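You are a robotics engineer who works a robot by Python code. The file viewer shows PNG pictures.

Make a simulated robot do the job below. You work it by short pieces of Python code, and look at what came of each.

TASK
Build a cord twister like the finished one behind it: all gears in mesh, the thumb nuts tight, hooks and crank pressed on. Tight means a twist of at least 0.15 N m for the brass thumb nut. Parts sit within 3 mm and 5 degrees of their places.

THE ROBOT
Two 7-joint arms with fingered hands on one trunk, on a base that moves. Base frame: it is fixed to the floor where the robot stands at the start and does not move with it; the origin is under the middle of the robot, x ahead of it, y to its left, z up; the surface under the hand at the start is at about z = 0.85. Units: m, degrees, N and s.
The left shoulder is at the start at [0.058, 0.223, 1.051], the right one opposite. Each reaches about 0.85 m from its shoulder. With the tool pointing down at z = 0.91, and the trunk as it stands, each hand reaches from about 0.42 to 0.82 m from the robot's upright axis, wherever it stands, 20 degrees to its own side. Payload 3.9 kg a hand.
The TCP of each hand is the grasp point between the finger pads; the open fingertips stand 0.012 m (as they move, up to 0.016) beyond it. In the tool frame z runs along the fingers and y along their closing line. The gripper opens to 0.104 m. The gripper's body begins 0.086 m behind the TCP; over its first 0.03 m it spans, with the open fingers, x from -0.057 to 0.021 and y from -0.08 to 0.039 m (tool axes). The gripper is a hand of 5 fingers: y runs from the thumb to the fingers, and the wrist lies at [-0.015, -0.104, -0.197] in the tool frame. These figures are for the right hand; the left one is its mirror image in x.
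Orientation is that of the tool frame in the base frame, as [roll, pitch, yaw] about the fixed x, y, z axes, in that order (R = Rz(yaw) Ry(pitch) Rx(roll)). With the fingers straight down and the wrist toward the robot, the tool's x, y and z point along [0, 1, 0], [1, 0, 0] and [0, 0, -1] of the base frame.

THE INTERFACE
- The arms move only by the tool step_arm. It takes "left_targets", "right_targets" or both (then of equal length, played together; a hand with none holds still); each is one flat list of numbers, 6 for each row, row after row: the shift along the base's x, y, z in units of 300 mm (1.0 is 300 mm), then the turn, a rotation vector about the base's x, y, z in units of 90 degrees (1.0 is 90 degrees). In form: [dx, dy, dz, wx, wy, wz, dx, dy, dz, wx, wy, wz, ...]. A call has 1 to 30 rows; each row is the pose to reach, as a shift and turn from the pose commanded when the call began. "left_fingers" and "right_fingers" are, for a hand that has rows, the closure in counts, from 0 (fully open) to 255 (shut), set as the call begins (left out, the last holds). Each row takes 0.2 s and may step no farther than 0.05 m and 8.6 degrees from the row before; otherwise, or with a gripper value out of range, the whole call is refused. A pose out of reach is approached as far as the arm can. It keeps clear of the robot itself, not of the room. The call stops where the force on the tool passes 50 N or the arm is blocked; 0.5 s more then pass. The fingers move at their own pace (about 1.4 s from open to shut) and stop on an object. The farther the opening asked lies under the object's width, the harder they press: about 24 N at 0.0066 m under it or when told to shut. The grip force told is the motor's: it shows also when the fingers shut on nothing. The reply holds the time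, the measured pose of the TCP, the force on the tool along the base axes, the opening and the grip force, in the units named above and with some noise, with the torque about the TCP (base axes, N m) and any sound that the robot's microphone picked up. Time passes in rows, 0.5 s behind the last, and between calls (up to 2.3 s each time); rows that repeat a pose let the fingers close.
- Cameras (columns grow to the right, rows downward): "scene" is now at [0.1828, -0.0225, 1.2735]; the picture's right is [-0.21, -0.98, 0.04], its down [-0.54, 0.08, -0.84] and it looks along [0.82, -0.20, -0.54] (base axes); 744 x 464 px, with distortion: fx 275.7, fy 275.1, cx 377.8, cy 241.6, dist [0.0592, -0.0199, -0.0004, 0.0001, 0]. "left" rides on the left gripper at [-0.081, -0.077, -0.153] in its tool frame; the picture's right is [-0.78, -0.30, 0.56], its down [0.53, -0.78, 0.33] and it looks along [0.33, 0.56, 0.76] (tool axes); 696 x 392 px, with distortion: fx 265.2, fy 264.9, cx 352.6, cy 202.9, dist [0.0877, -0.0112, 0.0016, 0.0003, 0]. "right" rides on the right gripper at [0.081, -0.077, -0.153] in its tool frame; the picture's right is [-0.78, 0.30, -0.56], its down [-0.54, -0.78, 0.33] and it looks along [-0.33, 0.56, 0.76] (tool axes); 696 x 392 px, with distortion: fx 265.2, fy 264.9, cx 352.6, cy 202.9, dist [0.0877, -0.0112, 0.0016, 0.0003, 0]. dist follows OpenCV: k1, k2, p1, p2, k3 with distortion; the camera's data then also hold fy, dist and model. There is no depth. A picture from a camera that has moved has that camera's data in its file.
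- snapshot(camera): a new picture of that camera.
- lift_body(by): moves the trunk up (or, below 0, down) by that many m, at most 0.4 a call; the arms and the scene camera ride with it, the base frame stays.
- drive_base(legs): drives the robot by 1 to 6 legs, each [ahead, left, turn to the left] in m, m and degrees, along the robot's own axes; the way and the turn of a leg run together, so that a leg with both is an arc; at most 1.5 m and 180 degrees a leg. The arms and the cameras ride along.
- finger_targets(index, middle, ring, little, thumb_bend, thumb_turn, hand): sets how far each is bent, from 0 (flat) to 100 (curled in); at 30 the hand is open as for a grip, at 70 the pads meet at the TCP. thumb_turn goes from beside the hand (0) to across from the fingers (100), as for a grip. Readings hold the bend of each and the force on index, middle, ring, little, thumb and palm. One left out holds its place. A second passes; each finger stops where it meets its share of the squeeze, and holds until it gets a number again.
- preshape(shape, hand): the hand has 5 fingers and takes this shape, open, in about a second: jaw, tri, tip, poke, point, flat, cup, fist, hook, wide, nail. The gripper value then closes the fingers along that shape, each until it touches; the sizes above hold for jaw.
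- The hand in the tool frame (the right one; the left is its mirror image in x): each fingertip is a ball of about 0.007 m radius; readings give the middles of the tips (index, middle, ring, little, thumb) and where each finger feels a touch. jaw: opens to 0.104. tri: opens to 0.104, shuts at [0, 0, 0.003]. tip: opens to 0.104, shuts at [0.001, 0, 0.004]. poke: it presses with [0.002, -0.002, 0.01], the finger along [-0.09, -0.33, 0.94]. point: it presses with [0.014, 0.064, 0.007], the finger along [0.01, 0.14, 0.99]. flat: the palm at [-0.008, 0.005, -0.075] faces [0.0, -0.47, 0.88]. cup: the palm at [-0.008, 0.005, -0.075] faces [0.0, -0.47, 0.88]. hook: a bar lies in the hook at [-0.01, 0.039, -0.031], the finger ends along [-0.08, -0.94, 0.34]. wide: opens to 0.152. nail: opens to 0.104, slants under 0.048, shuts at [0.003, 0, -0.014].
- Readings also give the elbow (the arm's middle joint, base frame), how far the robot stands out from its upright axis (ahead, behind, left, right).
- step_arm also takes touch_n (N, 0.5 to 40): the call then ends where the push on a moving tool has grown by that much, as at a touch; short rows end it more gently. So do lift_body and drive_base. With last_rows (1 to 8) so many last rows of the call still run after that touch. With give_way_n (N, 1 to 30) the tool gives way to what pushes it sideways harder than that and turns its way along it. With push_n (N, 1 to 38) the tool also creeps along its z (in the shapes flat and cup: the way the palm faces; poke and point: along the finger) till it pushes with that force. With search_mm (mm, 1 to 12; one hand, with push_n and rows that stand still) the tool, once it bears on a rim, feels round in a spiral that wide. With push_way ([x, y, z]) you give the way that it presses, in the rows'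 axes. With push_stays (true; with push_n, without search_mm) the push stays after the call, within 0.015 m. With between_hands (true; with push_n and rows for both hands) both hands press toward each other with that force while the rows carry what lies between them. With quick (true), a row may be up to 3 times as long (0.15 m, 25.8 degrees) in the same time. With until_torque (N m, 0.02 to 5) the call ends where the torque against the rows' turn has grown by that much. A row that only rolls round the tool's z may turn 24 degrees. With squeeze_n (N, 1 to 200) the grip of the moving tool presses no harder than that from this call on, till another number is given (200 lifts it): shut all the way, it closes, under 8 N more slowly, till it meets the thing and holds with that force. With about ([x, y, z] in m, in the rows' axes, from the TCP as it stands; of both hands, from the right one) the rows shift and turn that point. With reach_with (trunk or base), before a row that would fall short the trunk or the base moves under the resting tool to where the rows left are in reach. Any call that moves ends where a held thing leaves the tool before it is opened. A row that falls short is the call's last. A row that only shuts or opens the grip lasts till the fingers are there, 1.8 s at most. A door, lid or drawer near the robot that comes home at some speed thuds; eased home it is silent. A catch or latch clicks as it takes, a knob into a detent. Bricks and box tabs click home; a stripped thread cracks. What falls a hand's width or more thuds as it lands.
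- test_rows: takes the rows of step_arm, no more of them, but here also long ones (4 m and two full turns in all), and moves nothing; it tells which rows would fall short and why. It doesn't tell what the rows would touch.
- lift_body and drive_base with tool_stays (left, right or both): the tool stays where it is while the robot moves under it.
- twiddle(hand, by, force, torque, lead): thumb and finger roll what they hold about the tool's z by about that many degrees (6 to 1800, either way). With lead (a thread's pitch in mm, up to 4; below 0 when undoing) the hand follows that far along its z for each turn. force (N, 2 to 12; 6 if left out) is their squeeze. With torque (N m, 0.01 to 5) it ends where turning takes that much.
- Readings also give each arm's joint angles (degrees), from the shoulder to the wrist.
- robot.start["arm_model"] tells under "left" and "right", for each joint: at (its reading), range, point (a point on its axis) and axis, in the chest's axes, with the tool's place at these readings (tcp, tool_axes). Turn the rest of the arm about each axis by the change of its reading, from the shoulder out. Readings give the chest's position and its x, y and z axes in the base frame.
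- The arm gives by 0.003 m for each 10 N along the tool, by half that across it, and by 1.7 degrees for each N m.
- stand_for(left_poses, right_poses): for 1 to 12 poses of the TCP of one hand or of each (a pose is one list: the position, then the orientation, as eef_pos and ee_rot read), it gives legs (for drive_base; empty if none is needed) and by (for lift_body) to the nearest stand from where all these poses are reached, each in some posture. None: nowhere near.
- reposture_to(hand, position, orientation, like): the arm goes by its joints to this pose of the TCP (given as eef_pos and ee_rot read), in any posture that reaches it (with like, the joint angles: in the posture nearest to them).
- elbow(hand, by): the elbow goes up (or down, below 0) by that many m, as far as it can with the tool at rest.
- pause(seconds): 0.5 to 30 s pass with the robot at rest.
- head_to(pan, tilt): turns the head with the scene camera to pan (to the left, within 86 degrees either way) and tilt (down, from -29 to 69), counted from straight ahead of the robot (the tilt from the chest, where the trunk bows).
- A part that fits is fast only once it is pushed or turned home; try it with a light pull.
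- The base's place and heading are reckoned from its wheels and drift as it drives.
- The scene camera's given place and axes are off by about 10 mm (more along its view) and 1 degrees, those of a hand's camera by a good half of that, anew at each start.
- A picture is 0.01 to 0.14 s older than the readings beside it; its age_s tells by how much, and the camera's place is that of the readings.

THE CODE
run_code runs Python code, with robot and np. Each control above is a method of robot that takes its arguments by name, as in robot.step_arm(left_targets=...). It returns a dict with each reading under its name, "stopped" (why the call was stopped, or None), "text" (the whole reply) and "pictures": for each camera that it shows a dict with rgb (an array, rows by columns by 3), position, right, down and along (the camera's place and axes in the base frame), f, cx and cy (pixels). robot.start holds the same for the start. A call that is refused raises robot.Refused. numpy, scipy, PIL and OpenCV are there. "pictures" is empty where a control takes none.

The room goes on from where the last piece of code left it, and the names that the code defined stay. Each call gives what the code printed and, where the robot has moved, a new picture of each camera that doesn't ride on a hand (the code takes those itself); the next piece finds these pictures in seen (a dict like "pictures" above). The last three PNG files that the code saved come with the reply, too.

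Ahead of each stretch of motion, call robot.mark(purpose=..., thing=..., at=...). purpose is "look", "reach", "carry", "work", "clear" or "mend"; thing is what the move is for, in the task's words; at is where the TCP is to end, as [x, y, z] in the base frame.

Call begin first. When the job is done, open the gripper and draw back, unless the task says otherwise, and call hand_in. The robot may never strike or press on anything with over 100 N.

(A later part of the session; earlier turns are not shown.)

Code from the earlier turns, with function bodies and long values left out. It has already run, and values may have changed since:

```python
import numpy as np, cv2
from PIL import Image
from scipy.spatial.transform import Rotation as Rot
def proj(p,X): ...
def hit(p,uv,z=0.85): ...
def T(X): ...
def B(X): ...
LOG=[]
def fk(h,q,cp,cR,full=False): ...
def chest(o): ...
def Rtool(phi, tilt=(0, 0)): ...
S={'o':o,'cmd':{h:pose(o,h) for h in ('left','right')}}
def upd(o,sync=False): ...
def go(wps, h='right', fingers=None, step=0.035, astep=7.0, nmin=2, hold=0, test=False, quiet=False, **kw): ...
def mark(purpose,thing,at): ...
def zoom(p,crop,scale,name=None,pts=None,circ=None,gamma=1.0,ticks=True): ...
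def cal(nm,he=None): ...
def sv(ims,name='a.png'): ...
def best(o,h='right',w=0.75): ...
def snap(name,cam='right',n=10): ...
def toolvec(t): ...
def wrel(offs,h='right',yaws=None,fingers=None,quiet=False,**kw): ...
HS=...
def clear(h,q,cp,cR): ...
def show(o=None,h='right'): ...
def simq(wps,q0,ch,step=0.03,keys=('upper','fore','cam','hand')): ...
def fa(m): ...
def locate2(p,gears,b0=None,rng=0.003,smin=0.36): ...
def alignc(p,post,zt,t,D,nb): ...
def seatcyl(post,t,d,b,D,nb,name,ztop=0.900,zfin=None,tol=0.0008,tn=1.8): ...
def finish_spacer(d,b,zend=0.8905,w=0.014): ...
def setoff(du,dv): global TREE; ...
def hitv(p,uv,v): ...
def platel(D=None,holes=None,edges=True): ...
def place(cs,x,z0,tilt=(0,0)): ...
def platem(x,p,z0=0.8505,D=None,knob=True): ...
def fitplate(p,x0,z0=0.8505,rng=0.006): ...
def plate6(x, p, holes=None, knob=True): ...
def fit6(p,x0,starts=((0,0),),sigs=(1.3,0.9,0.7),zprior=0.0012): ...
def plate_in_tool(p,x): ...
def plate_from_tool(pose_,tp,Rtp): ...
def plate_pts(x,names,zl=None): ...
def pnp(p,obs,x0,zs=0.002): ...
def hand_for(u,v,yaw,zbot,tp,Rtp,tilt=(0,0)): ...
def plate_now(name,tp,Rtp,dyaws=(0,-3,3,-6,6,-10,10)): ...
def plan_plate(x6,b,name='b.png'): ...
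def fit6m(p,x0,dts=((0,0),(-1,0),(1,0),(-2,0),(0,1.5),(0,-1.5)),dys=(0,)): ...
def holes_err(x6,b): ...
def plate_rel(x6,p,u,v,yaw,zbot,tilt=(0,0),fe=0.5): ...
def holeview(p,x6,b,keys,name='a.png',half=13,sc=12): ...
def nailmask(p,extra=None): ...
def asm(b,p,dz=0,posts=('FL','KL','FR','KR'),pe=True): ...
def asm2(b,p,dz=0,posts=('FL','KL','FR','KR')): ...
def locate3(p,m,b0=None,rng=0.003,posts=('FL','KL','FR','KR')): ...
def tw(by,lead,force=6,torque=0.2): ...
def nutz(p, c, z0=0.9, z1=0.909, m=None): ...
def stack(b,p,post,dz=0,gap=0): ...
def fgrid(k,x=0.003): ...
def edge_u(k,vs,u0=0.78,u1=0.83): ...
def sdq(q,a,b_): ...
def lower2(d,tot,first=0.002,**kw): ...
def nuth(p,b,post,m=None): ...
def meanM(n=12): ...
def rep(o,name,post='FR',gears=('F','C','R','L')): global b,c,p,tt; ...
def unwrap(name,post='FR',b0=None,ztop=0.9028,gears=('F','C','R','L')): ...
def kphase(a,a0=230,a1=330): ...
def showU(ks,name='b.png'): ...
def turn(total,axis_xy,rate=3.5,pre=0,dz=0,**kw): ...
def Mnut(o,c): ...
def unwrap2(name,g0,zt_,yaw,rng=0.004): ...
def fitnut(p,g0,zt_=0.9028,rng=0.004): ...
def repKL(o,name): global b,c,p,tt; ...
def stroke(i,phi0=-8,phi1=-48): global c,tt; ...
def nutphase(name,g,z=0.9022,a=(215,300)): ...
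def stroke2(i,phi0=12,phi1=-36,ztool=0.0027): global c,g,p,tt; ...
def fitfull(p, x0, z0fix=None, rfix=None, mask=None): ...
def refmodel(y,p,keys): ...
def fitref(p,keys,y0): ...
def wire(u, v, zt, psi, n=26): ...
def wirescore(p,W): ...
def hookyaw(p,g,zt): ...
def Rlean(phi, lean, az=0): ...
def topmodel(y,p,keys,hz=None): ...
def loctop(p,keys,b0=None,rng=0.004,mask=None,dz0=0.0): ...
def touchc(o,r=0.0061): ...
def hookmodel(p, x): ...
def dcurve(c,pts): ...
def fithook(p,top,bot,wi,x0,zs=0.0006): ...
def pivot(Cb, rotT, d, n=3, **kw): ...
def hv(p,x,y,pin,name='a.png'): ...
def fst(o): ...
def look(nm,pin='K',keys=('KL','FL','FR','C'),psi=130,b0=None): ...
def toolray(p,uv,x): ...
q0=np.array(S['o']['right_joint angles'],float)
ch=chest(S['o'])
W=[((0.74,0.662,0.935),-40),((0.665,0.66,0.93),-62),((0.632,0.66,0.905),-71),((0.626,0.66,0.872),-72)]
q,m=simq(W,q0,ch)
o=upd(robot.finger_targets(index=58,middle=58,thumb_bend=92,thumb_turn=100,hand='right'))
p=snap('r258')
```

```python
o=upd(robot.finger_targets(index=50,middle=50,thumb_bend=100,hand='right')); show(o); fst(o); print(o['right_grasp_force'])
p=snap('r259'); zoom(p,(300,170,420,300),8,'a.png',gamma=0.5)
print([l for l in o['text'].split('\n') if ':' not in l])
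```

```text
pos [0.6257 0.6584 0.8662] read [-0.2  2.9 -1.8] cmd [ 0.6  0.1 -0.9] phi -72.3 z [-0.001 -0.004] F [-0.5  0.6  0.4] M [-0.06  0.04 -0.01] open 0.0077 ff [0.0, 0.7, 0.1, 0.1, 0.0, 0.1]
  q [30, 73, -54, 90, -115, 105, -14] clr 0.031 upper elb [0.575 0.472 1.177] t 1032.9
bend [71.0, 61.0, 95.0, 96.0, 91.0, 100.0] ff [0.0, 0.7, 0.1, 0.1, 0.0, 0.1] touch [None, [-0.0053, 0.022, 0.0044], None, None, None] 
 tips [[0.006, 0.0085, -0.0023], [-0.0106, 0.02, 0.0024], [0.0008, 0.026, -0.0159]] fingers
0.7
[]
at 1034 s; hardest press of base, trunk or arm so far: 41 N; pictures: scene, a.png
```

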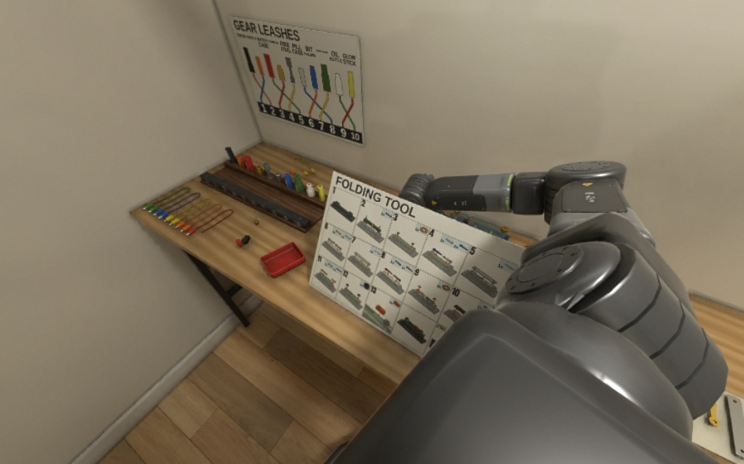

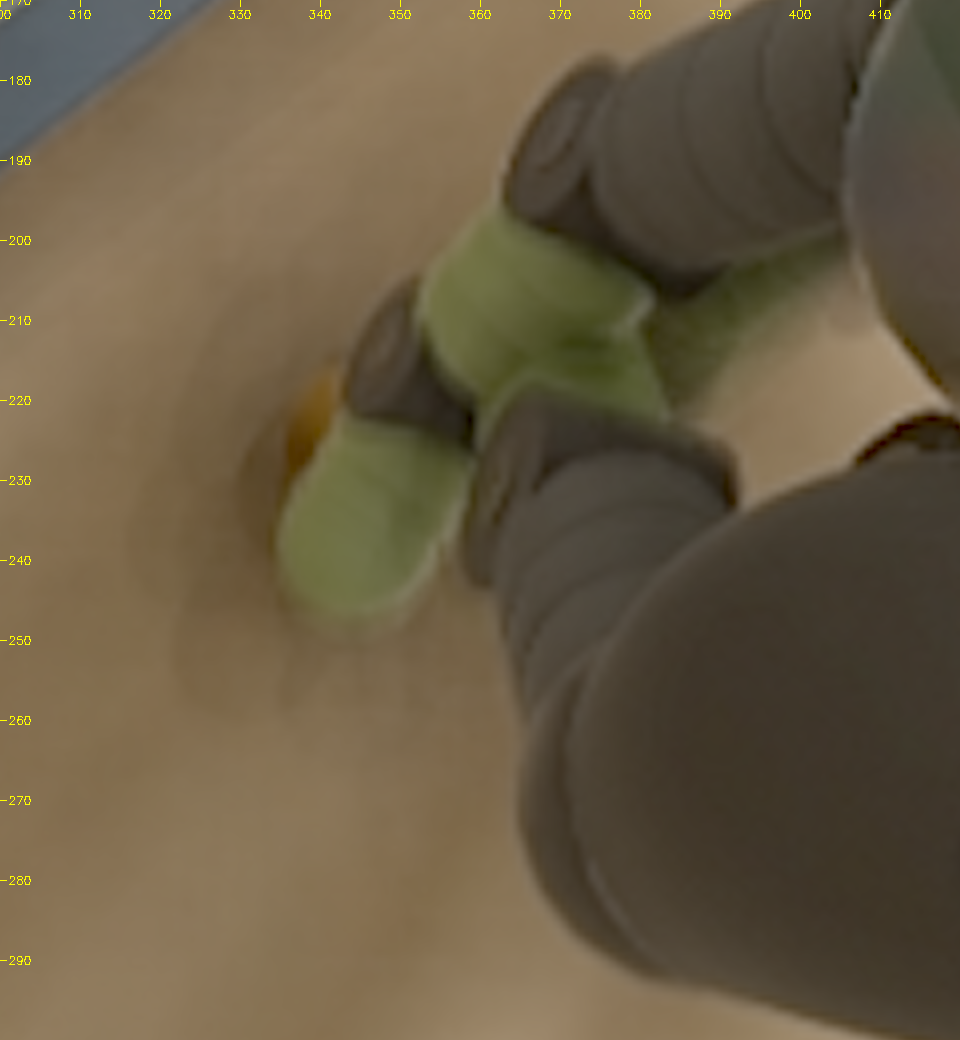

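```python
my=-toolvec([0,1,0]); my[2]=0
o=wrel([tuple(my*s) for s in (0.002,0.005,0.008)]); fst(o)
p=snap('r260'); sv([zoom(cal('r259'),(310,180,400,270),8,gamma=0.5),zoom(p,(310,180,400,270),8,gamma=0.5)])
```

```text
pos [0.6233 0.6648 0.8657] read [-0.5  1.7 -0.7] cmd [ 0.6  1.2 -0.5] phi -72.3 z [-0.002 -0.004] F [ 0.4 -0.5  0.1] M [-0.03  0.01  0.02] open 0.0124 ff [0.1, 0.1, 0.0, 0.1, 0.1, 0.0]
  q [31, 72, -54, 90, -116, 106, -14] clr 0.026 upper elb [0.574 0.477 1.173] t 1036.4
bend [48.0, 50.0, 95.0, 96.0, 94.0, 100.0] ff [0.1, 0.1, 0.0, 0.1, 0.1, 0.0] touch None 
 tips [[0.0073, 0.0355, 0.004], [-0.0113, 0.0338, 0.0029], [0.0091, 0.0309, -0.0228]] fingers
at 1036 s; hardest press of base, trunk or arm so far: 41 N; pictures: scene, a.png
```

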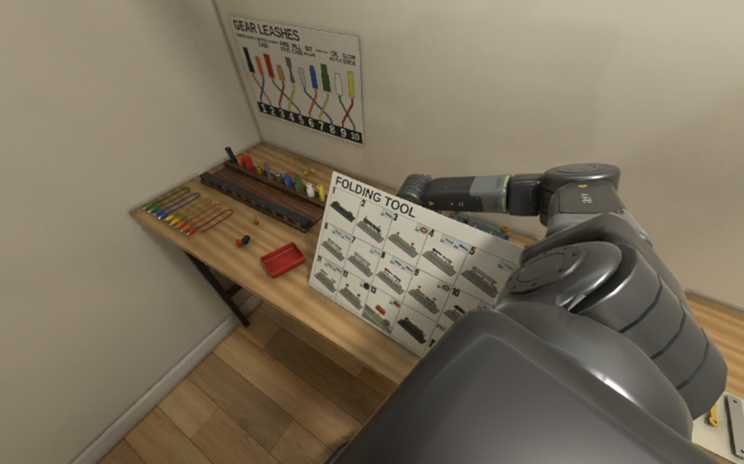

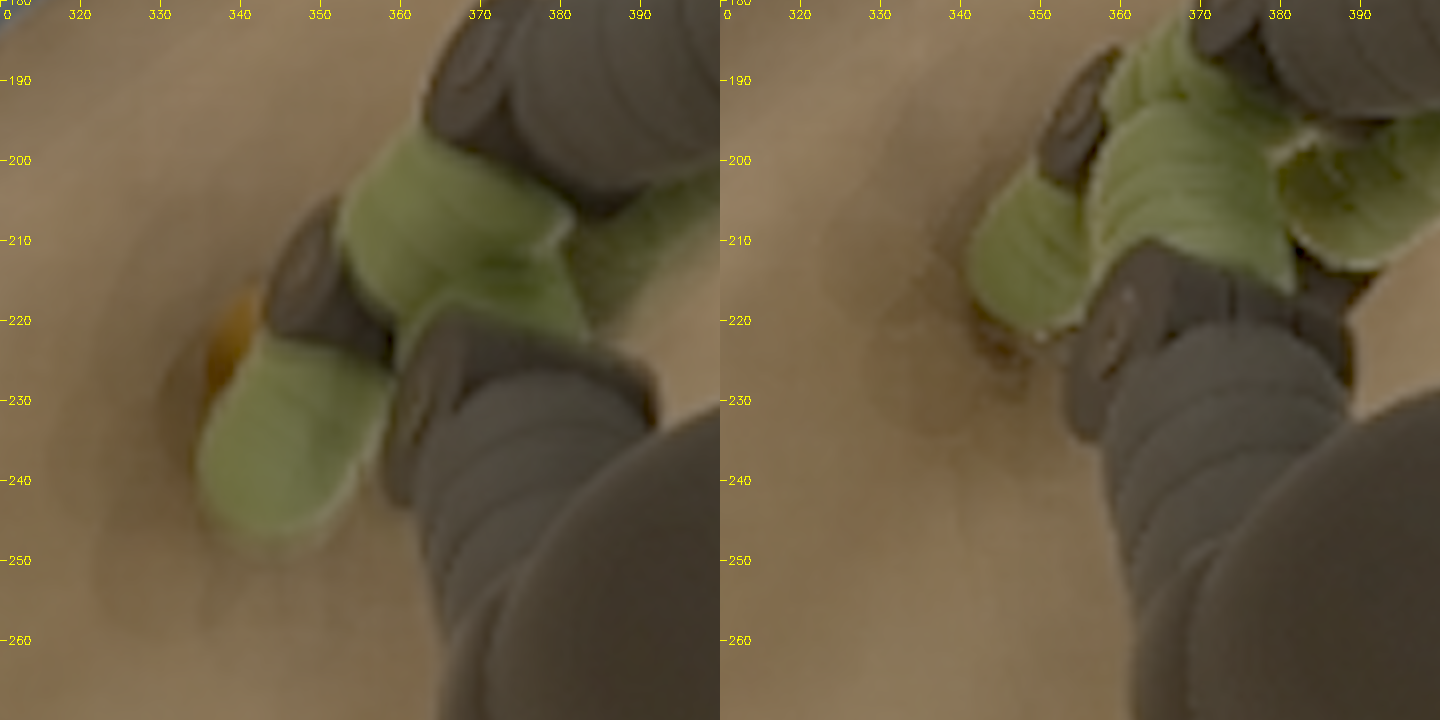

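```python
o=wrel([(0,0,0.004),(0.001,0,0.012),(0.003,0,0.024),(0.005,0,0.036)]); fst(o)
p=snap('r261'); im1=zoom(p,(290,170,400,280),7,gamma=0.5)
o=upd(robot.finger_targets(thumb_bend=55,hand='right')); show(o); fst(o)
p=snap('r262'); sv([im1,zoom(p,(290,170,400,280),7,gamma=0.5)]); Image.fromarray(p['rgb']).resize((1392,784),Image.BICUBIC).save('b.png')
```

```text
pos [0.6288 0.6661 0.902 ] read [ 0.7  2.1 -1.6] cmd [ 0.1 -0.1 -0.8] phi -72.3 z [-0.003 -0.002] F [ 1.2 -0.2  0.1] M [ 0.02 -0.02  0.  ] open 0.0124 ff [0.0, 0.0, 0.0, 0.0, 0.0, 0.0]
  q [34, 74, -52, 92, -114, 110, -15] clr 0.04 upper elb [0.579 0.471 1.19 ] t 1037.5
bend [48.0, 50.0, 95.0, 96.0, 94.0, 100.0] ff [0.0, 0.0, 0.0, 0.0, 0.0, 0.0] touch None 
 tips [[0.0073, 0.0355, 0.004], [-0.0113, 0.0338, 0.0029], [0.0091, 0.0309, -0.0228]] fingers
pos [0.6293 0.6658 0.9018] read [ 0.3  2.6 -0.8] cmd [-0.4  0.3 -0.6] phi -72.3 z [-0.002 -0.003] F [ 0.1 -0.2 -0.5] M [ 0.01 -0.02 -0.02] open 0.0402 ff [0.0, 0.0, 0.1, 0.0, 0.0, 0.0]
  q [34, 74, -52, 92, -114, 110, -15] clr 0.04 upper elb [0.579 0.471 1.19 ] t 1038.8
bend [54.0, 50.0, 95.0, 96.0, 56.0, 100.0] ff [0.0, 0.0, 0.1, 0.0, 0.0, 0.0] touch None 
 tips [[0.0071, 0.0277, 0.0038], [-0.0113, 0.0338, 0.0029], [0.0002, -0.0273, 0.0026]] fingers
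at 1039 s; hardest press of base, trunk or arm so far: 41 N; pictures: scene, a.png, b.png
```

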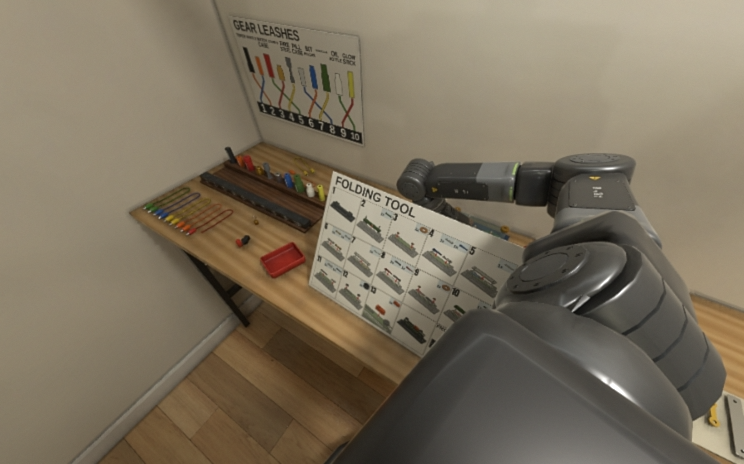

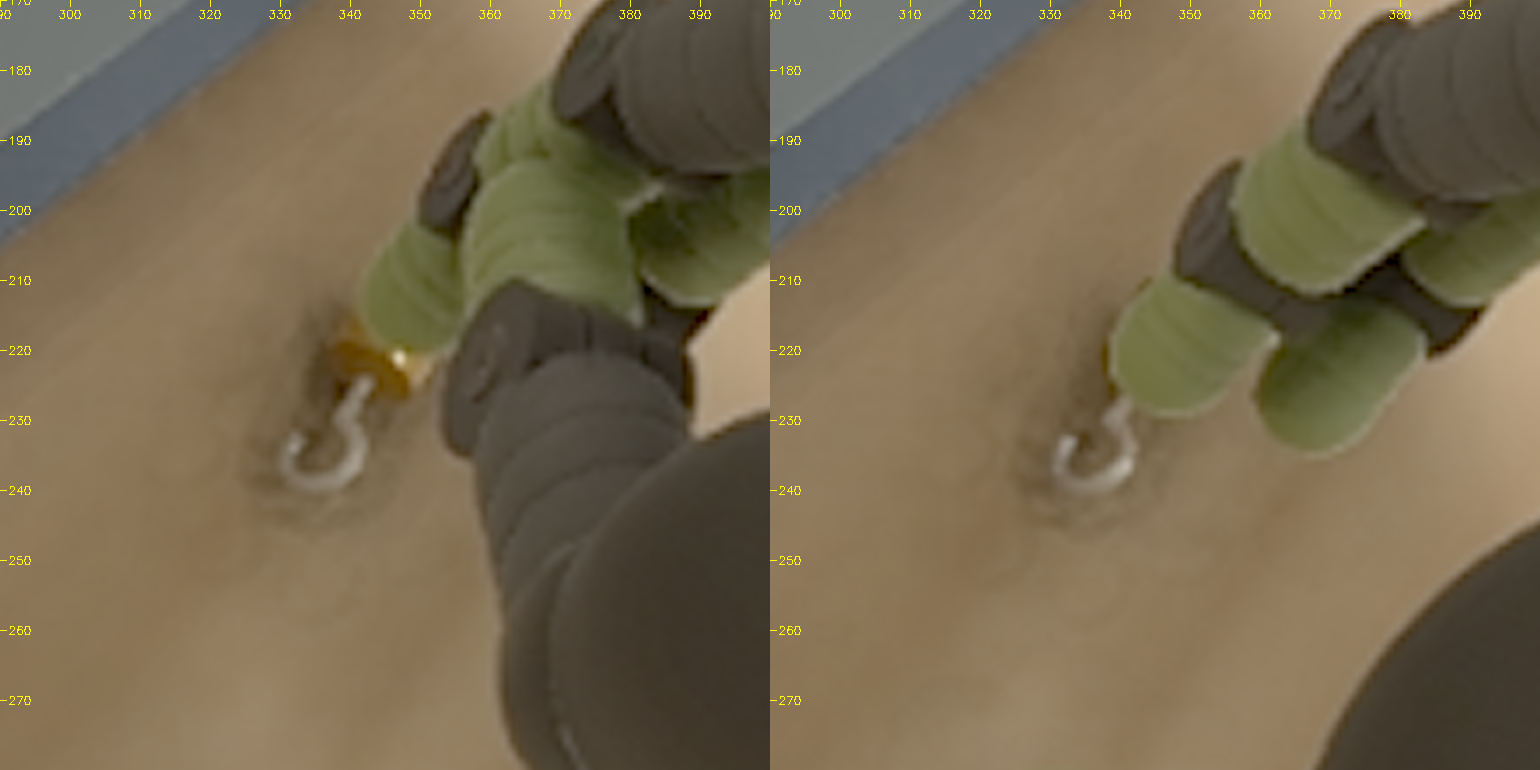

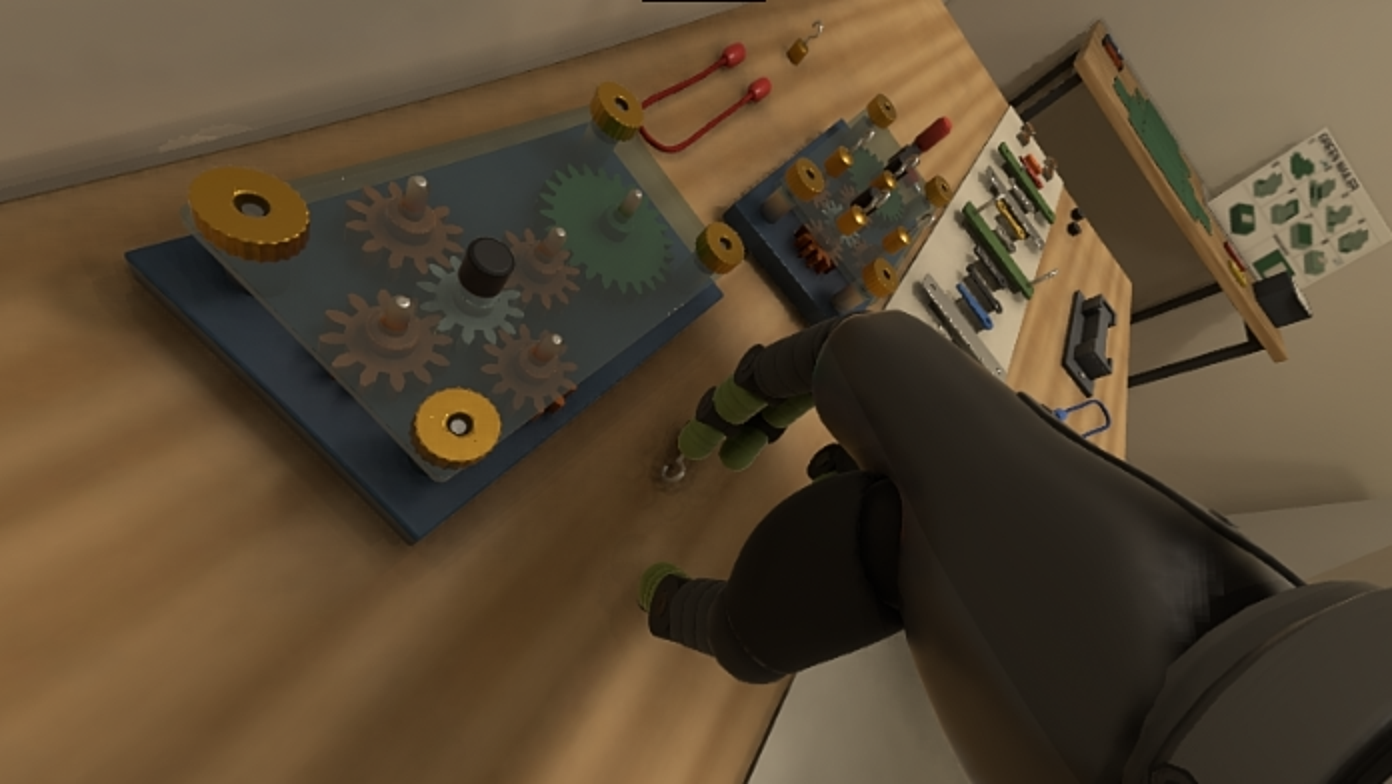

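```python
p=cal('r261')
def lying(c,az,p,zc=0.8565):
    # c: hub middle, az: direction hub -> ring
    a=np.array([np.cos(np.radians(az)),np.sin(np.radians(az)),0]); n=np.array([-a[1],a[0],0]); C=np.array([c[0],c[1],zc]); t=np.radians(np.linspace(0,360,40))
    ring=lambda s:C+a*s+0.0065*(np.outer(np.cos(t),n)+np.outer(np.sin(t),[0,0,1]))
    d=T(p['position'])-C; d-=a*(d@a); e=np.cross(a,d); e/=np.linalg.norm(e)
    sides=[np.linspace(C-a*0.006+s*0.0065*e,C+a*0.006+s*0.0065*e,10) for s in (1,-1)]
    W=wire(0,0,0,0); W=C+a*0.006+np.outer(W[:,2],a)-np.outer(W[:,0],n)
    return [ring(0.006),ring(-0.006)]+sides,W
A=T(hit(p,[(343,223.3),(336,235),(340.8,228.5),(333.5,239.3)],0.8565)); print(A.round(4)); d=A[1]-A[0]; az=np.degrees(np.arctan2(d[1],d[0])); print(az,np.linalg.norm(d))
c=A[0][:2]-0.006*d[:2]/np.linalg.norm(d); cs,W=lying(c,az,p); print(c)
sv([zoom(p,(315,195,375,250),12,gamma=0.6,circ=[proj(p,B(x_)) for x_ in cs+[W]])])
print(HS)
for l in LOG:
    if l.get('right_shape')=='tip' and 0.009<l['right_opening']<0.03 and sum(l['right_finger forces'])<1: last=l
print(last['right_opening'],last['right_bend'],last['right_fingertips'])
for l in LOG:
    if l.get('right_shape')=='tip' and sum(l['right_finger forces'])>3: print(l['t'],l['right_opening'],l['right_grasp_force'],l['right_fingertips'][0],l['right_fingertips'][4],l.get('right_touch'))
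```

```text
0.0025, 0.0082, 0.0041] [0.0008, -0.0088, 0.0031] [[0.0021, 0.0032, 0.0031], None, None, None, [0.0018, -0.0024, 0.0032]]
76.6 0.0048 3.4 [0.0025, 0.0082, 0.0041] [0.0008, -0.0088, 0.0031] [[0.0024, 0.0029, 0.0039], None, None, None, [0.0015, -0.0029, 0.0031]]
87.4 0.0 5.2 [0.0012, 0.0062, 0.0052] [0.0006, -0.0099, 0.0033] [[0.0003, 0.0021, 0.0051], None, None, None, [-0.0005, -0.0036, 0.0027]]
93.1 0.0 5.1 [0.0012, 0.0062, 0.0052] [0.0006, -0.0099, 0.0033] [[0.001, 0.0028, 0.0041], None, None, None, [0.0002, -0.0044, 0.0035]]
94.0 0.0 4.9 [0.0012, 0.0062, 0.0052] [0.0006, -0.0099, 0.0033] [[0.0012, 0.0024, 0.0037], None, None, None, [0.0, -0.0049, 0.0041]]
95.6 0.0 5.0 [0.0012, 0.0062, 0.0052] [0.0006, -0.0099, 0.0033] [[0.0011, 0.003, 0.0045], None, None, None, [-0.0001, -0.0046, 0.0042]]
97.7 0.0 4.6 [0.0012, 0.0062, 0.0052] [0.0006, -0.0099, 0.0033] [[0.001, 0.0018, 0.0044], None, None, None, [-0.0001, -0.0034, 0.0032]]
100.3 0.0 5.1 [0.0012, 0.0062, 0.0052] [0.0006, -0.0099, 0.0033] [[0.0, 0.0019, 0.0052], None, None, None, [0.0004, -0.004, 0.0026]]
101.6 0.0 5.0 [0.0012, 0.0062, 0.0052] [0.0006, -0.0099, 0.0033] [[-0.0003, 0.001, 0.0054], None, None, None, [-0.0007, -0.0035, 0.0031]]
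118.8 0.0014 4.7 [0.0009, 0.0059, 0.0045] [0.0009, -0.0118, 0.0037] [[0.0015, 0.0014, 0.0051], None, None, None, [0.0015, -0.0049, 0.0021]]
119.6 0.0001 5.3 [0.0009, 0.0059, 0.0045] [-0.0001, -0.0095, 0.003] [[0.0024, 0.0007, 0.0051], None, None, None, [0.0009, -0.0052, 0.002]]
123.2 0.0001 5.2 [0.0009, 0.0059, 0.0045] [-0.0001, -0.0095, 0.003] [[0.002, 0.0006, 0.0038], None, None, None, [0.0008, -0.0054, 0.0028]]
130.5 0.0002 4.9 [0.0007, 0.0064, 0.0039] [-0.0001, -0.0095, 0.003] [[0.0016, 0.0016, 0.0037], None, None, None, [0.0005, -0.0051, 0.003]]
133.5 0.0 4.5 [0.0007, 0.0057, 0.0047] [0.0017, -0.0094, 0.0028] [[0.0025, 0.0003, 0.0043], None, None, None, [0.0009, -0.0047, 0.0028]]
134.5 0.0 4.9 [0.0007, 0.0057, 0.0047] [0.0017, -0.0094, 0.0028] [[0.0018, 0.0015, 0.004], None, None, None, [0.0008, -0.0049, 0.0029]]
137.3 0.0 4.8 [0.0007, 0.0057, 0.0047] [-0.0006, -0.0107, 0.0036] [[0.0017, 0.0006, 0.0047], None, None, None, [0.001, -0.0054, 0.0028]]
145.3 0.0 4.8 [0.0009, 0.0056, 0.0044] [0.0003, -0.0098, 0.0028] [[0.0023, 0.0014, 0.0036], None, None, None, [0.001, -0.0053, 0.003]]
147.7 0.0 4.9 [0.0009, 0.0056, 0.0044] [0.0003, -0.0098, 0.0028] [[0.0017, 0.0007, 0.0037], None, None, None, [0.0015, -0.0062, 0.0028]]
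148.4 0.0 4.9 [0.0009, 0.0056, 0.0044] [0.0003, -0.0098, 0.0028] [[0.0024, 0.0009, 0.0036], None, None, None, [0.0006, -0.0054, 0.0029]]
150.7 0.0 4.9 [0.0008, 0.0051, 0.0037] [0.0003, -0.0098, 0.0028] [[0.0017, 0.0006, 0.0039], None, None, None, [0.0022, -0.005, 0.0036]]
152.8 0.0 3.6 [0.0021, 0.0058, 0.0043] [0.0003, -0.0098, 0.0028] [[0.0032, 0.0013, 0.0046], None, None, None, [0.003, -0.0047, 0.0031]]
164.6 0.0 5.3 [0.0022, 0.0058, 0.005] [0.0005, -0.0111, 0.0029] [[0.0026, 0.001, 0.0036], None, None, None, [-0.0007, -0.005, 0.0039]]
167.6 0.0 5.0 [0.0024, 0.0042, 0.0043] [0.0007, -0.012, 0.0034] [[0.0014, -0.0011, 0.0044], None, None, None, [0.0013, -0.0073, 0.004]]
168.4 0.0 4.7 [0.0024, 0.0042, 0.0043] [0.0007, -0.012, 0.0034] [[0.0019, -0.0017, 0.0033], None, None, None, [0.0003, -0.0068, 0.0036]]
170.2 0.0 5.1 [0.0024, 0.0042, 0.0043] [0.0007, -0.012, 0.0034] [[0.001, -0.0007, 0.0044], None, None, None, [0.0014, -0.0059, 0.0042]]
170.8 0.0 5.8 [0.0024, 0.0042, 0.0043] [0.0005, -0.0116, 0.003] [[0.0015, -0.0012, 0.0034], None, None, None, [0.0008, -0.0051, 0.0037]]
173.1 0.0 5.2 [0.0024, 0.0042, 0.0043] [0.0005, -0.0116, 0.003] [[0.001, 0.0, 0.0041], None, None, None, [0.0007, -0.0056, 0.0037]]
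207.6 0.0001 4.3 [0.0026, 0.0042, 0.0041] [0.0002, -0.0123, 0.0034] [[0.0011, -0.0005, 0.0043], None, None, None, [-0.001, -0.0053, 0.0039]]
209.8 0.0001 4.4 [0.0026, 0.0042, 0.0041] [0.0002, -0.0123, 0.0034] [[0.0011, -0.0007, 0.0042], None, None, None, [0.0003, -0.0059, 0.0037]]
212.1 0.0001 4.5 [0.0026, 0.0042, 0.0041] [0.0002, -0.0123, 0.0034] [[0.0013, -0.0002, 0.0039], None, None, None, [-0.0008, -0.0058, 0.0034]]
214.0 0.0001 4.2 [0.0026, 0.0042, 0.0041] [0.0002, -0.0123, 0.0034] [[0.001, -0.0001, 0.0039], None, None, None, [0.0005, -0.0064, 0.0039]]
214.9 0.0001 4.8 [0.0026, 0.0042, 0.0041] [0.0002, -0.0123, 0.0034] [[0.001, 0.0001, 0.0042], None, None, None, [0.0004, -0.0057, 0.0047]]
215.4 0.0001 5.2 [0.0026, 0.0042, 0.0041] [0.0002, -0.0123, 0.0034] [[0.0012, -0.0004, 0.0042], None, None, None, [0.0002, -0.0057, 0.0039]]
217.1 0.0001 5.1 [0.0015, 0.0052, 0.0038] [0.0002, -0.0114, 0.0028] [[0.0004, -0.0001, 0.0045], None, None, None, [0.0, -0.0052, 0.004]]
218.5 0.0001 4.8 [0.0017, 0.004, 0.0048] [0.0006, -0.0119, 0.0029] [[0.0014, 0.0003, 0.0042], None, None, None, [0.0, -0.0066, 0.0023]]
219.4 0.0001 4.1 [0.0017, 0.004, 0.0048] [0.0006, -0.0119, 0.0029] [[0.0009, 0.0007, 0.0046], None, None, None, [0.0006, -0.0061, 0.0036]]
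221.5 0.0001 3.5 [0.0017, 0.004, 0.0048] [0.0006, -0.0119, 0.0029] [[0.0009, -0.0011, 0.0042], None, None, None, [-0.0004, -0.0062, 0.0034]]
509.6 0.0188 5.4 [0.0007, 0.0139, 0.0038] [0.0004, -0.0168, 0.0033] [[0.0009, 0.0109, 0.0044], None, None, None, [0.003, -0.0143, 0.0052]]
510.8 0.0202 3.3 [0.0003, 0.0148, 0.0041] [0.0004, -0.0168, 0.0033] [[0.0017, 0.0093, 0.004], None, None, None, [0.0015, -0.0105, 0.0036]]
512.2 0.0202 2.9 [0.0003, 0.0148, 0.0041] [0.0004, -0.0168, 0.0033] [[0.0003, 0.0104, 0.0033], None, None, None, [0.0029, -0.0109, 0.0023]]
515.5 0.0202 3.3 [0.0003, 0.0148, 0.0041] [0.0004, -0.0168, 0.0033] [[0.0012, 0.0097, 0.0038], None, None, None, [0.0016, -0.0105, 0.0028]]
516.8 0.0202 2.8 [0.0003, 0.0148, 0.0041] [0.0004, -0.0168, 0.0033] [[0.0011, 0.0098, 0.0046], None, None, None, [0.0016, -0.0109, 0.0023]]
519.6 0.0203 2.9 [0.0, 0.0166, 0.0039] [0.0004, -0.0168, 0.0033] [[-0.0018, 0.0098, 0.0044], None, None, None, [0.0011, -0.0114, 0.0026]]
671.5 0.0185 6.6 [0.0002, 0.015, 0.0038] [0.0001, -0.0156, 0.0018] [[-0.0006, 0.01, 0.0046], None, None, None, [0.0024, -0.0096, 0.0031]]
672.6 0.0185 6.2 [0.0002, 0.015, 0.0038] [0.0001, -0.0156, 0.0018] [[-0.0005, 0.0101, 0.0043], None, None, None, [0.0023, -0.0098, 0.0029]]
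677.0 0.0153 5.7 [0.0004, 0.0136, 0.0039] [0.0005, -0.017, 0.0032] [[-0.0014, 0.0091, 0.0041], None, None, None, [0.0014, -0.0103, 0.0027]]
677.9 0.0153 5.9 [0.0004, 0.0136, 0.0039] [0.0005, -0.017, 0.0032] [[-0.0011, 0.0096, 0.0044], None, None, None, [0.0001, -0.011, 0.0029]]
679.4 0.0152 6.0 [0.0004, 0.0136, 0.0039] [0.0005, -0.017, 0.0032] [[-0.0013, 0.0094, 0.0039], None, None, None, [0.0006, -0.0121, 0.0023]]
680.5 0.0147 6.1 [0.0004, 0.0136, 0.0039] [-0.0004, -0.0168, 0.0033] [[-0.001, 0.01, 0.0045], None, None, None, [0.0009, -0.0114, 0.003]]
776.8 0.0157 5.9 [-0.0002, 0.0141, 0.0036] [-0.0001, -0.0171, 0.0032] [[-0.0006, 0.0102, 0.0041], None, None, None, [0.001, -0.0108, 0.0026]]
780.9 0.0102 5.4 [0.0007, 0.0104, 0.0039] [-0.0063, -0.0065, 0.0003] [[0.0032, 0.0073, 0.0041], None, None, None, [-0.0011, -0.0056, 0.0029]]
809.0 0.0151 5.9 [0.0009, 0.0149, 0.0036] [-0.0006, -0.016, 0.003] [[0.0015, 0.011, 0.006], None, None, None, [-0.0009, -0.0109, 0.0023]]
810.2 0.015 6.1 [-0.0003, 0.0146, 0.004] [-0.0004, -0.0155, 0.0027] [[0.0005, 0.0099, 0.0037], None, None, None, [-0.0004, -0.0103, 0.0035]]
812.0 0.015 5.8 [-0.0003, 0.0146, 0.004] [-0.0004, -0.0155, 0.0027] [[0.0002, 0.0103, 0.0039], None, None, None, [-0.0001, -0.0095, 0.0034]]
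815.3 0.0154 6.4 [-0.0003, 0.0146, 0.004] [-0.0001, -0.0153, 0.003] [[0.0006, 0.0105, 0.0043], None, None, None, [0.0, -0.0095, 0.0023]]
816.9 0.0154 5.5 [-0.0003, 0.0146, 0.004] [-0.0001, -0.0153, 0.003] [[0.0008, 0.01, 0.0039], None, None, None, [-0.0004, -0.0105, 0.0036]]
817.7 0.0154 5.9 [-0.0003, 0.0146, 0.004] [-0.0001, -0.0153, 0.003] [[0.0004, 0.0096, 0.0039], None, None, None, [-0.0003, -0.0101, 0.0033]]
819.8 0.0153 6.1 [-0.0003, 0.0146, 0.004] [-0.0001, -0.0153, 0.003] [[0.0003, 0.0105, 0.0045], None, None, None, [-0.0007, -0.0089, 0.0028]]
at 1039 s; hardest press of base, trunk or arm so far: 41 N; pictures: a.png
```

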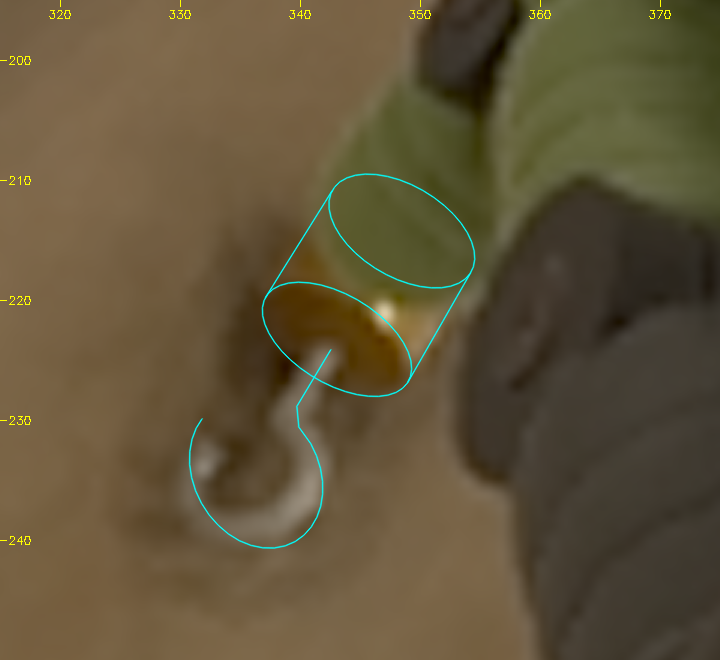

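```python
print(A.round(4),az,c); print([(np.round(h[0],3).tolist(),h[1]) for h in HS]); print(last['right_opening'],last['right_bend'],last['right_fingertips'])
def Rroll(phi,roll):
    # roll>0: the hand's upper part leans toward tool +x (camera side)
    return Rtool(phi)@Rot.from_euler('y',-roll,degrees=True).as_matrix()
print(T(-Rroll(15,30)[:,2]))
q0=np.array(S['o']['right_joint angles'],float); ch=chest(S['o']); ph=az-90
for al in (15,25,35,42):
  for ln in (0,8):
    R=Rot.from_rotvec(np.radians(ln)*B([-np.sin(np.radians(ph)),np.cos(np.radians(ph)),0])).as_matrix()@Rroll(ph,al)
    q1,m=simq([((0.68,0.66,0.95),-50),((0.69,0.64,0.95),ph-10),((c[0]+0.02,c[1],0.925),R),((*c,0.885),R)],q0,ch); q2,m2=simq([((*c,0.8615),R)],q1,ch)
    print(al,ln,np.round(q2).astype(int),fa(m),'|',fa(m2))
```

```text
[[0.6341 0.6163 0.8565]
 [0.632  0.6307 0.8565]
 [0.6325 0.622  0.8565]
 [0.6312 0.6356 0.8565]] 98.45927620811577 [0.63498236 0.61033114]
[([0.0, 0.02, 0.003], 0.009), ([0.0, -0.02, 0.003], 0.009), ([0.0, 0.03, -0.03], 0.012), ([0.0, -0.033, -0.02], 0.012), ([0.0, -0.035, -0.05], 0.02), ([-0.01, 0.022, -0.05], 0.016), ([-0.04, 0.018, -0.055], 0.018), ([0.005, 0.022, -0.08], 0.02), ([-0.04, 0.015, -0.085], 0.02)]
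0.0284 [58.0, 93.0, 95.0, 96.0, 59.0, 100.0] [[0.0005, 0.0226, 0.0041], [-0.0095, -0.0038, -0.0473], [-0.0246, -0.007, -0.0557], [-0.0373, -0.0077, -0.0619], [-0.0001, -0.0231, 0.0028]]
[-0.12940952  0.48296291  0.8660254 ]
15 0 [  20   91  -65  114 -147   75  -67] 0.001f e0.000 j6:5 q6:63 dq5 up45 fo1 ha10 ca62 fi89 wa93 | 0.003f e0.000 j5:17 q6:74 dq1 up102 fo3 ha15 ca68 fi83 wa170
15 8 [  21   93  -64  111 -136   68  -76] 0.022f e0.000 j6:5 q6:64 dq5 up45 fo22 ha29 ca73 fi94 wa93 | 0.023f e0.000 j5:28 q6:68 dq1 up109 fo23 ha32 ca80 fi87 wa171
25 0 [  20   85  -61  110 -144   87  -77] -0.000f e0.000 j6:5 q6:63 dq5 up45 fo0 ha9 ca67 fi90 wa93 | 0.003f e0.000 j5:19 q6:86 dq1 up78 fo3 ha13 ca73 fi83 wa170
25 8 [  21   86  -59  107 -135   81  -85] 0.018f e0.000 j6:5 q6:64 dq6 up46 fo18 ha26 ca78 fi94 wa93 | 0.019f e0.000 j5:28 q6:81 dq0 up85 fo19 ha30 ca85 fi87 wa169
35 0 [  22   78  -59  105 -145   98  -86] 0.002f e0.000 j6:5 q6:63 dq5 up45 fo2 ha9 ca70 fi90 wa93 | 0.006f e0.000 j6:15 q6:98 dq1 up50 fo6 ha16 ca73 fi83 wa173
35 8 [  23   79  -57  103 -137   93  -93] 0.016f e0.000 j6:5 q6:63 dq6 up45 fo16 ha26 ca80 fi94 wa93 | 0.018f e0.000 j6:20 q6:93 dq0 up58 fo18 ha30 ca77 fi87 wa171
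42 0 [  24   73  -59  101 -147  105  -92] 0.004f e0.000 j6:5 q6:64 dq5 up41 fo4 ha12 ca64 fi90 wa93 | 0.009f e0.000 j6:8 q6:104 dq1 up29 fo9 ha19 ca62 fi83 wa178
42 8 [  24   75  -57   99 -140  101  -99] 0.016f e0.000 j6:5 q6:64 dq5 up45 fo16 ha26 ca68 fi93 wa93 | 0.018f e0.000 j6:12 q6:100 dq1 up37 fo18 ha32 ca65 fi87 wa175
at 1039 s; hardest press of base, trunk or arm so far: 41 N; pictures: none, as the robot has not moved
```

```python
rec=[]
for l in LOG:
    try: cc,el=clear('right',l['right_joint angles'],*chest(l))
    except Exception: continue
    rec.append((cc['fore'],cc['hand'],cc['upper'],cc['cam'],l['t'],T(np.array(l['right_eef_pos'])).round(3).tolist()))
for k in range(4): print([(r[:4],r[4],r[5]) for r in sorted(rec,key=lambda r:r[k])[:2]])
def Rpick(ph,al,ln): return Rot.from_rotvec(np.radians(ln)*B([-np.sin(np.radians(ph)),np.cos(np.radians(ph)),0])).as_matrix()@Rroll(ph,al)
for dph in (0,8,14):
  for al,ln in ((36,6),(42,6)):
    R=Rpick(ph+dph,al,ln)
    q1,m=simq([((0.68,0.66,0.95),-50),((0.69,0.62,0.95),Rpick(ph-5,al*0.6,ln)),((c[0]+0.025,c[1],0.91),R),((c[0]+0.006,c[1],0.88),R)],q0,ch); q2,m2=simq([((*c,0.8615),R)],q1,ch)
    print(dph,al,ln,np.round(q2).astype(int),fa(m),'|',fa(m2))
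sc=snap('sc_c','scene',n=20); zoom(sc,(380,140,560,240),8,'a.png',gamma=0.7)
P,R_,pts,axs=fk('right',q0,*ch,True); print(T(pts).round(3),np.linalg.norm(pts[5]-sc['position']),proj(sc,pts[5]),(pts[5]-sc['position'])@sc['along'])
```

```text
[((0.028, 0.035, 0.053, 0.061), 241.0, [0.615, 1.011, 0.869]), ((0.028, 0.035, 0.053, 0.061), 241.5, [0.614, 1.011, 0.869])]
[((0.028, 0.035, 0.053, 0.061), 241.0, [0.615, 1.011, 0.869]), ((0.028, 0.035, 0.053, 0.061), 241.5, [0.614, 1.011, 0.869])]
[((0.04, 0.053, 0.021, 0.08), 206.8, [0.74, 1.134, 0.88]), ((0.04, 0.053, 0.021, 0.08), 207.6, [0.74, 1.134, 0.88])]
[((0.039, 0.049, 0.101, 0.022), 185.9, [0.621, 0.742, 0.889]), ((0.041, 0.06, 0.093, 0.035), 187.4, [0.623, 0.742, 0.866])]
0 36 6 [  26   79  -61  103 -139   95  -91] 0.018f e0.000 j6:5 q6:83 dq5 up45 fo18 ha30 ca79 fi97 wa93 | 0.018f e0.000 j6:19 q6:95 dq0 up54 fo18 ha32 ca74 fi86 wa172
0 42 6 [  27   75  -62  100 -141  101  -96] 0.018f e0.000 j6:5 q6:87 dq5 up45 fo18 ha32 ca69 fi96 wa93 | 0.019f e0.000 j6:13 q6:101 dq0 up38 fo19 ha34 ca64 fi86 wa175
8 36 6 [  24   81  -62  107 -143   92  -94] 0.010f e0.000 j6:5 q6:83 dq5 up45 fo10 ha21 ca78 fi95 wa93 | 0.010f e0.000 j5:20 q6:91 dq0 up62 fo10 ha22 ca80 fi84 wa171
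8 42 6 [  26   77  -63  104 -145   98  -98] 0.009f e0.000 j6:5 q6:87 dq5 up45 fo9 ha21 ca76 fi94 wa93 | 0.010f e0.000 j6:16 q6:97 dq0 up45 fo10 ha22 ca74 fi83 wa173
14 36 6 [  23   82  -63  109 -147   89  -96] 0.004f e0.000 j6:5 q6:82 dq5 up45 fo4 ha15 ca67 fi92 wa93 | 0.005f e0.000 j5:17 q6:88 dq0 up68 fo5 ha16 ca69 fi81 wa170
14 42 6 [  25   78  -64  107 -149   95 -100] 0.004f e0.000 j6:5 q6:87 dq5 up45 fo4 ha14 ca72 fi91 wa93 | 0.005f e0.000 j5:15 q6:95 dq0 up52 fo5 ha15 ca73 fi80 wa172
[[0.192 0.487 1.269]
 [0.26  0.472 1.269]
 [0.356 0.466 1.247]
 [0.579 0.471 1.19 ]
 [0.593 0.563 1.157]
 [0.583 0.76  1.099]
 [0.593 0.729 1.055]] 0.6324293334055545 [[413.47174275 181.67025049]] 0.6131970284468569
at 1039 s; hardest press of base, trunk or arm so far: 41 N; pictures: a.png
```

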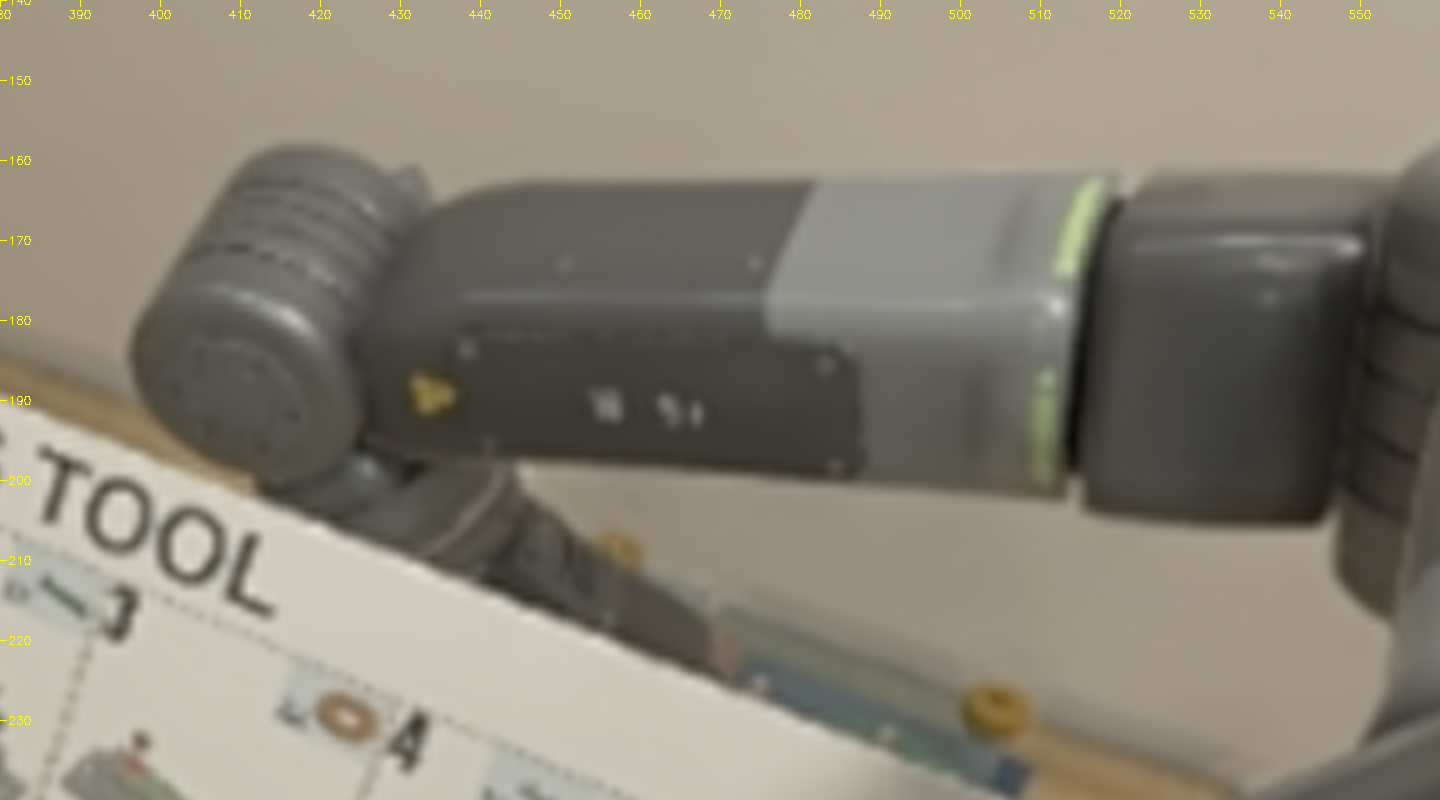

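```python
Rp=Rpick(ph-5,39,3)
Win=[((0.66,0.66,0.935),-60),((0.685,0.63,0.955),Rpick(-25,15,0)),((c[0]+0.03,c[1]+0.01,0.925),Rpick(ph-10,34,3)),((c[0]+0.004,c[1]+0.006,0.885),Rp)]
q1,m=simq(Win,q0,ch); q2,m2=simq([((*c,0.8615),Rp)],q1,ch); print(np.round(q2).astype(int),fa(m),'|',fa(m2))
for pe in (0,10,20,30):
  for tg in ((0.63,0.69),(0.64,0.74)):
    Re=Rroll(pe,-39)
    q3,m=simq([((c[0]+0.003,c[1],0.885),Rp),((0.675,0.65,0.94),Rroll(pe/2,20)),((0.68,tg[1],0.945),Rroll(pe,-15)),((tg[0]+0.01,tg[1],0.90),Re),((*tg,0.863),Re)],q2,ch)
    P=B((*tg,0.862)); print(pe,tg,np.round(q3).astype(int),fa(m),[np.round(T(P+Re@np.array(h[0]))+[h[1],0,-h[1]],3).tolist() for h in (HS[5],HS[6],HS[8])])
```

```text
[  28   75  -63  100 -139  102  -89] 0.017f e0.000 j6:5 q6:98 dq5 up46 fo17 ha29 ca66 fi98 wa97 | 0.018f e0.000 j6:11 q6:101 dq0 up39 fo18 ha31 ca65 fi86 wa174
0 (0.63, 0.69) [  29   95  -72  111 -156   44  -29] 0.013f e0.052 j5:8 q6:42 dq9 up48 fo13 ha20 ca69 fi93 wa168 [[0.668, 0.651, 0.879], [0.666, 0.624, 0.862], [0.665, 0.605, 0.883]]
0 (0.64, 0.74) [  17   89  -58  105 -158   44  -30] 0.012f e0.032 j5:6 q6:43 dq10 up48 fo12 ha19 ca69 fi93 wa168 [[0.678, 0.701, 0.879], [0.676, 0.674, 0.862], [0.675, 0.655, 0.883]]
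10 (0.63, 0.69) [  97  111 -135  111 -163   26  -50] 0.011f e0.039 j5:0 q6:26 dq38 up48 fo11 ha18 ca66 fi92 wa169 [[0.674, 0.655, 0.879], [0.677, 0.628, 0.862], [0.679, 0.609, 0.883]]
10 (0.64, 0.74) [  27   91  -70  102 -160   30  -36] 0.010f e0.038 j5:3 q6:30 dq11 up48 fo10 ha17 ca69 fi92 wa169 [[0.684, 0.705, 0.879], [0.687, 0.678, 0.862], [0.689, 0.659, 0.883]]
20 (0.63, 0.69) [ 101  114 -139  107 -162   15  -62] 0.009f e0.033 j5:1 q6:14 dq29 up48 fo9 ha16 ca68 fi93 wa158 [[0.68, 0.661, 0.879], [0.687, 0.634, 0.862], [0.693, 0.616, 0.883]]
20 (0.64, 0.74) [  78   96 -120  100 -162   17  -46] 0.008f e0.031 j5:2 q6:16 dq50 up48 fo8 ha15 ca69 fi93 wa146 [[0.69, 0.711, 0.879], [0.697, 0.684, 0.862], [0.703, 0.666, 0.883]]
30 (0.63, 0.69) [ 102  112 -142  102 -163    4  -67] 0.007f e0.022 j5:1 q6:3 dq20 up48 fo7 ha14 ca60 fi93 wa137 [[0.685, 0.667, 0.879], [0.696, 0.642, 0.862], [0.705, 0.624, 0.883]]
30 (0.64, 0.74) [  93   99 -135   97 -162    5  -56] 0.006f e0.028 j5:1 q6:5 dq33 up48 fo6 ha13 ca62 fi93 wa129 [[0.695, 0.717, 0.879], [0.706, 0.692, 0.862], [0.715, 0.674, 0.883]]
at 1039 s; hardest press of base, trunk or arm so far: 41 N; pictures: none, as the robot has not moved
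```

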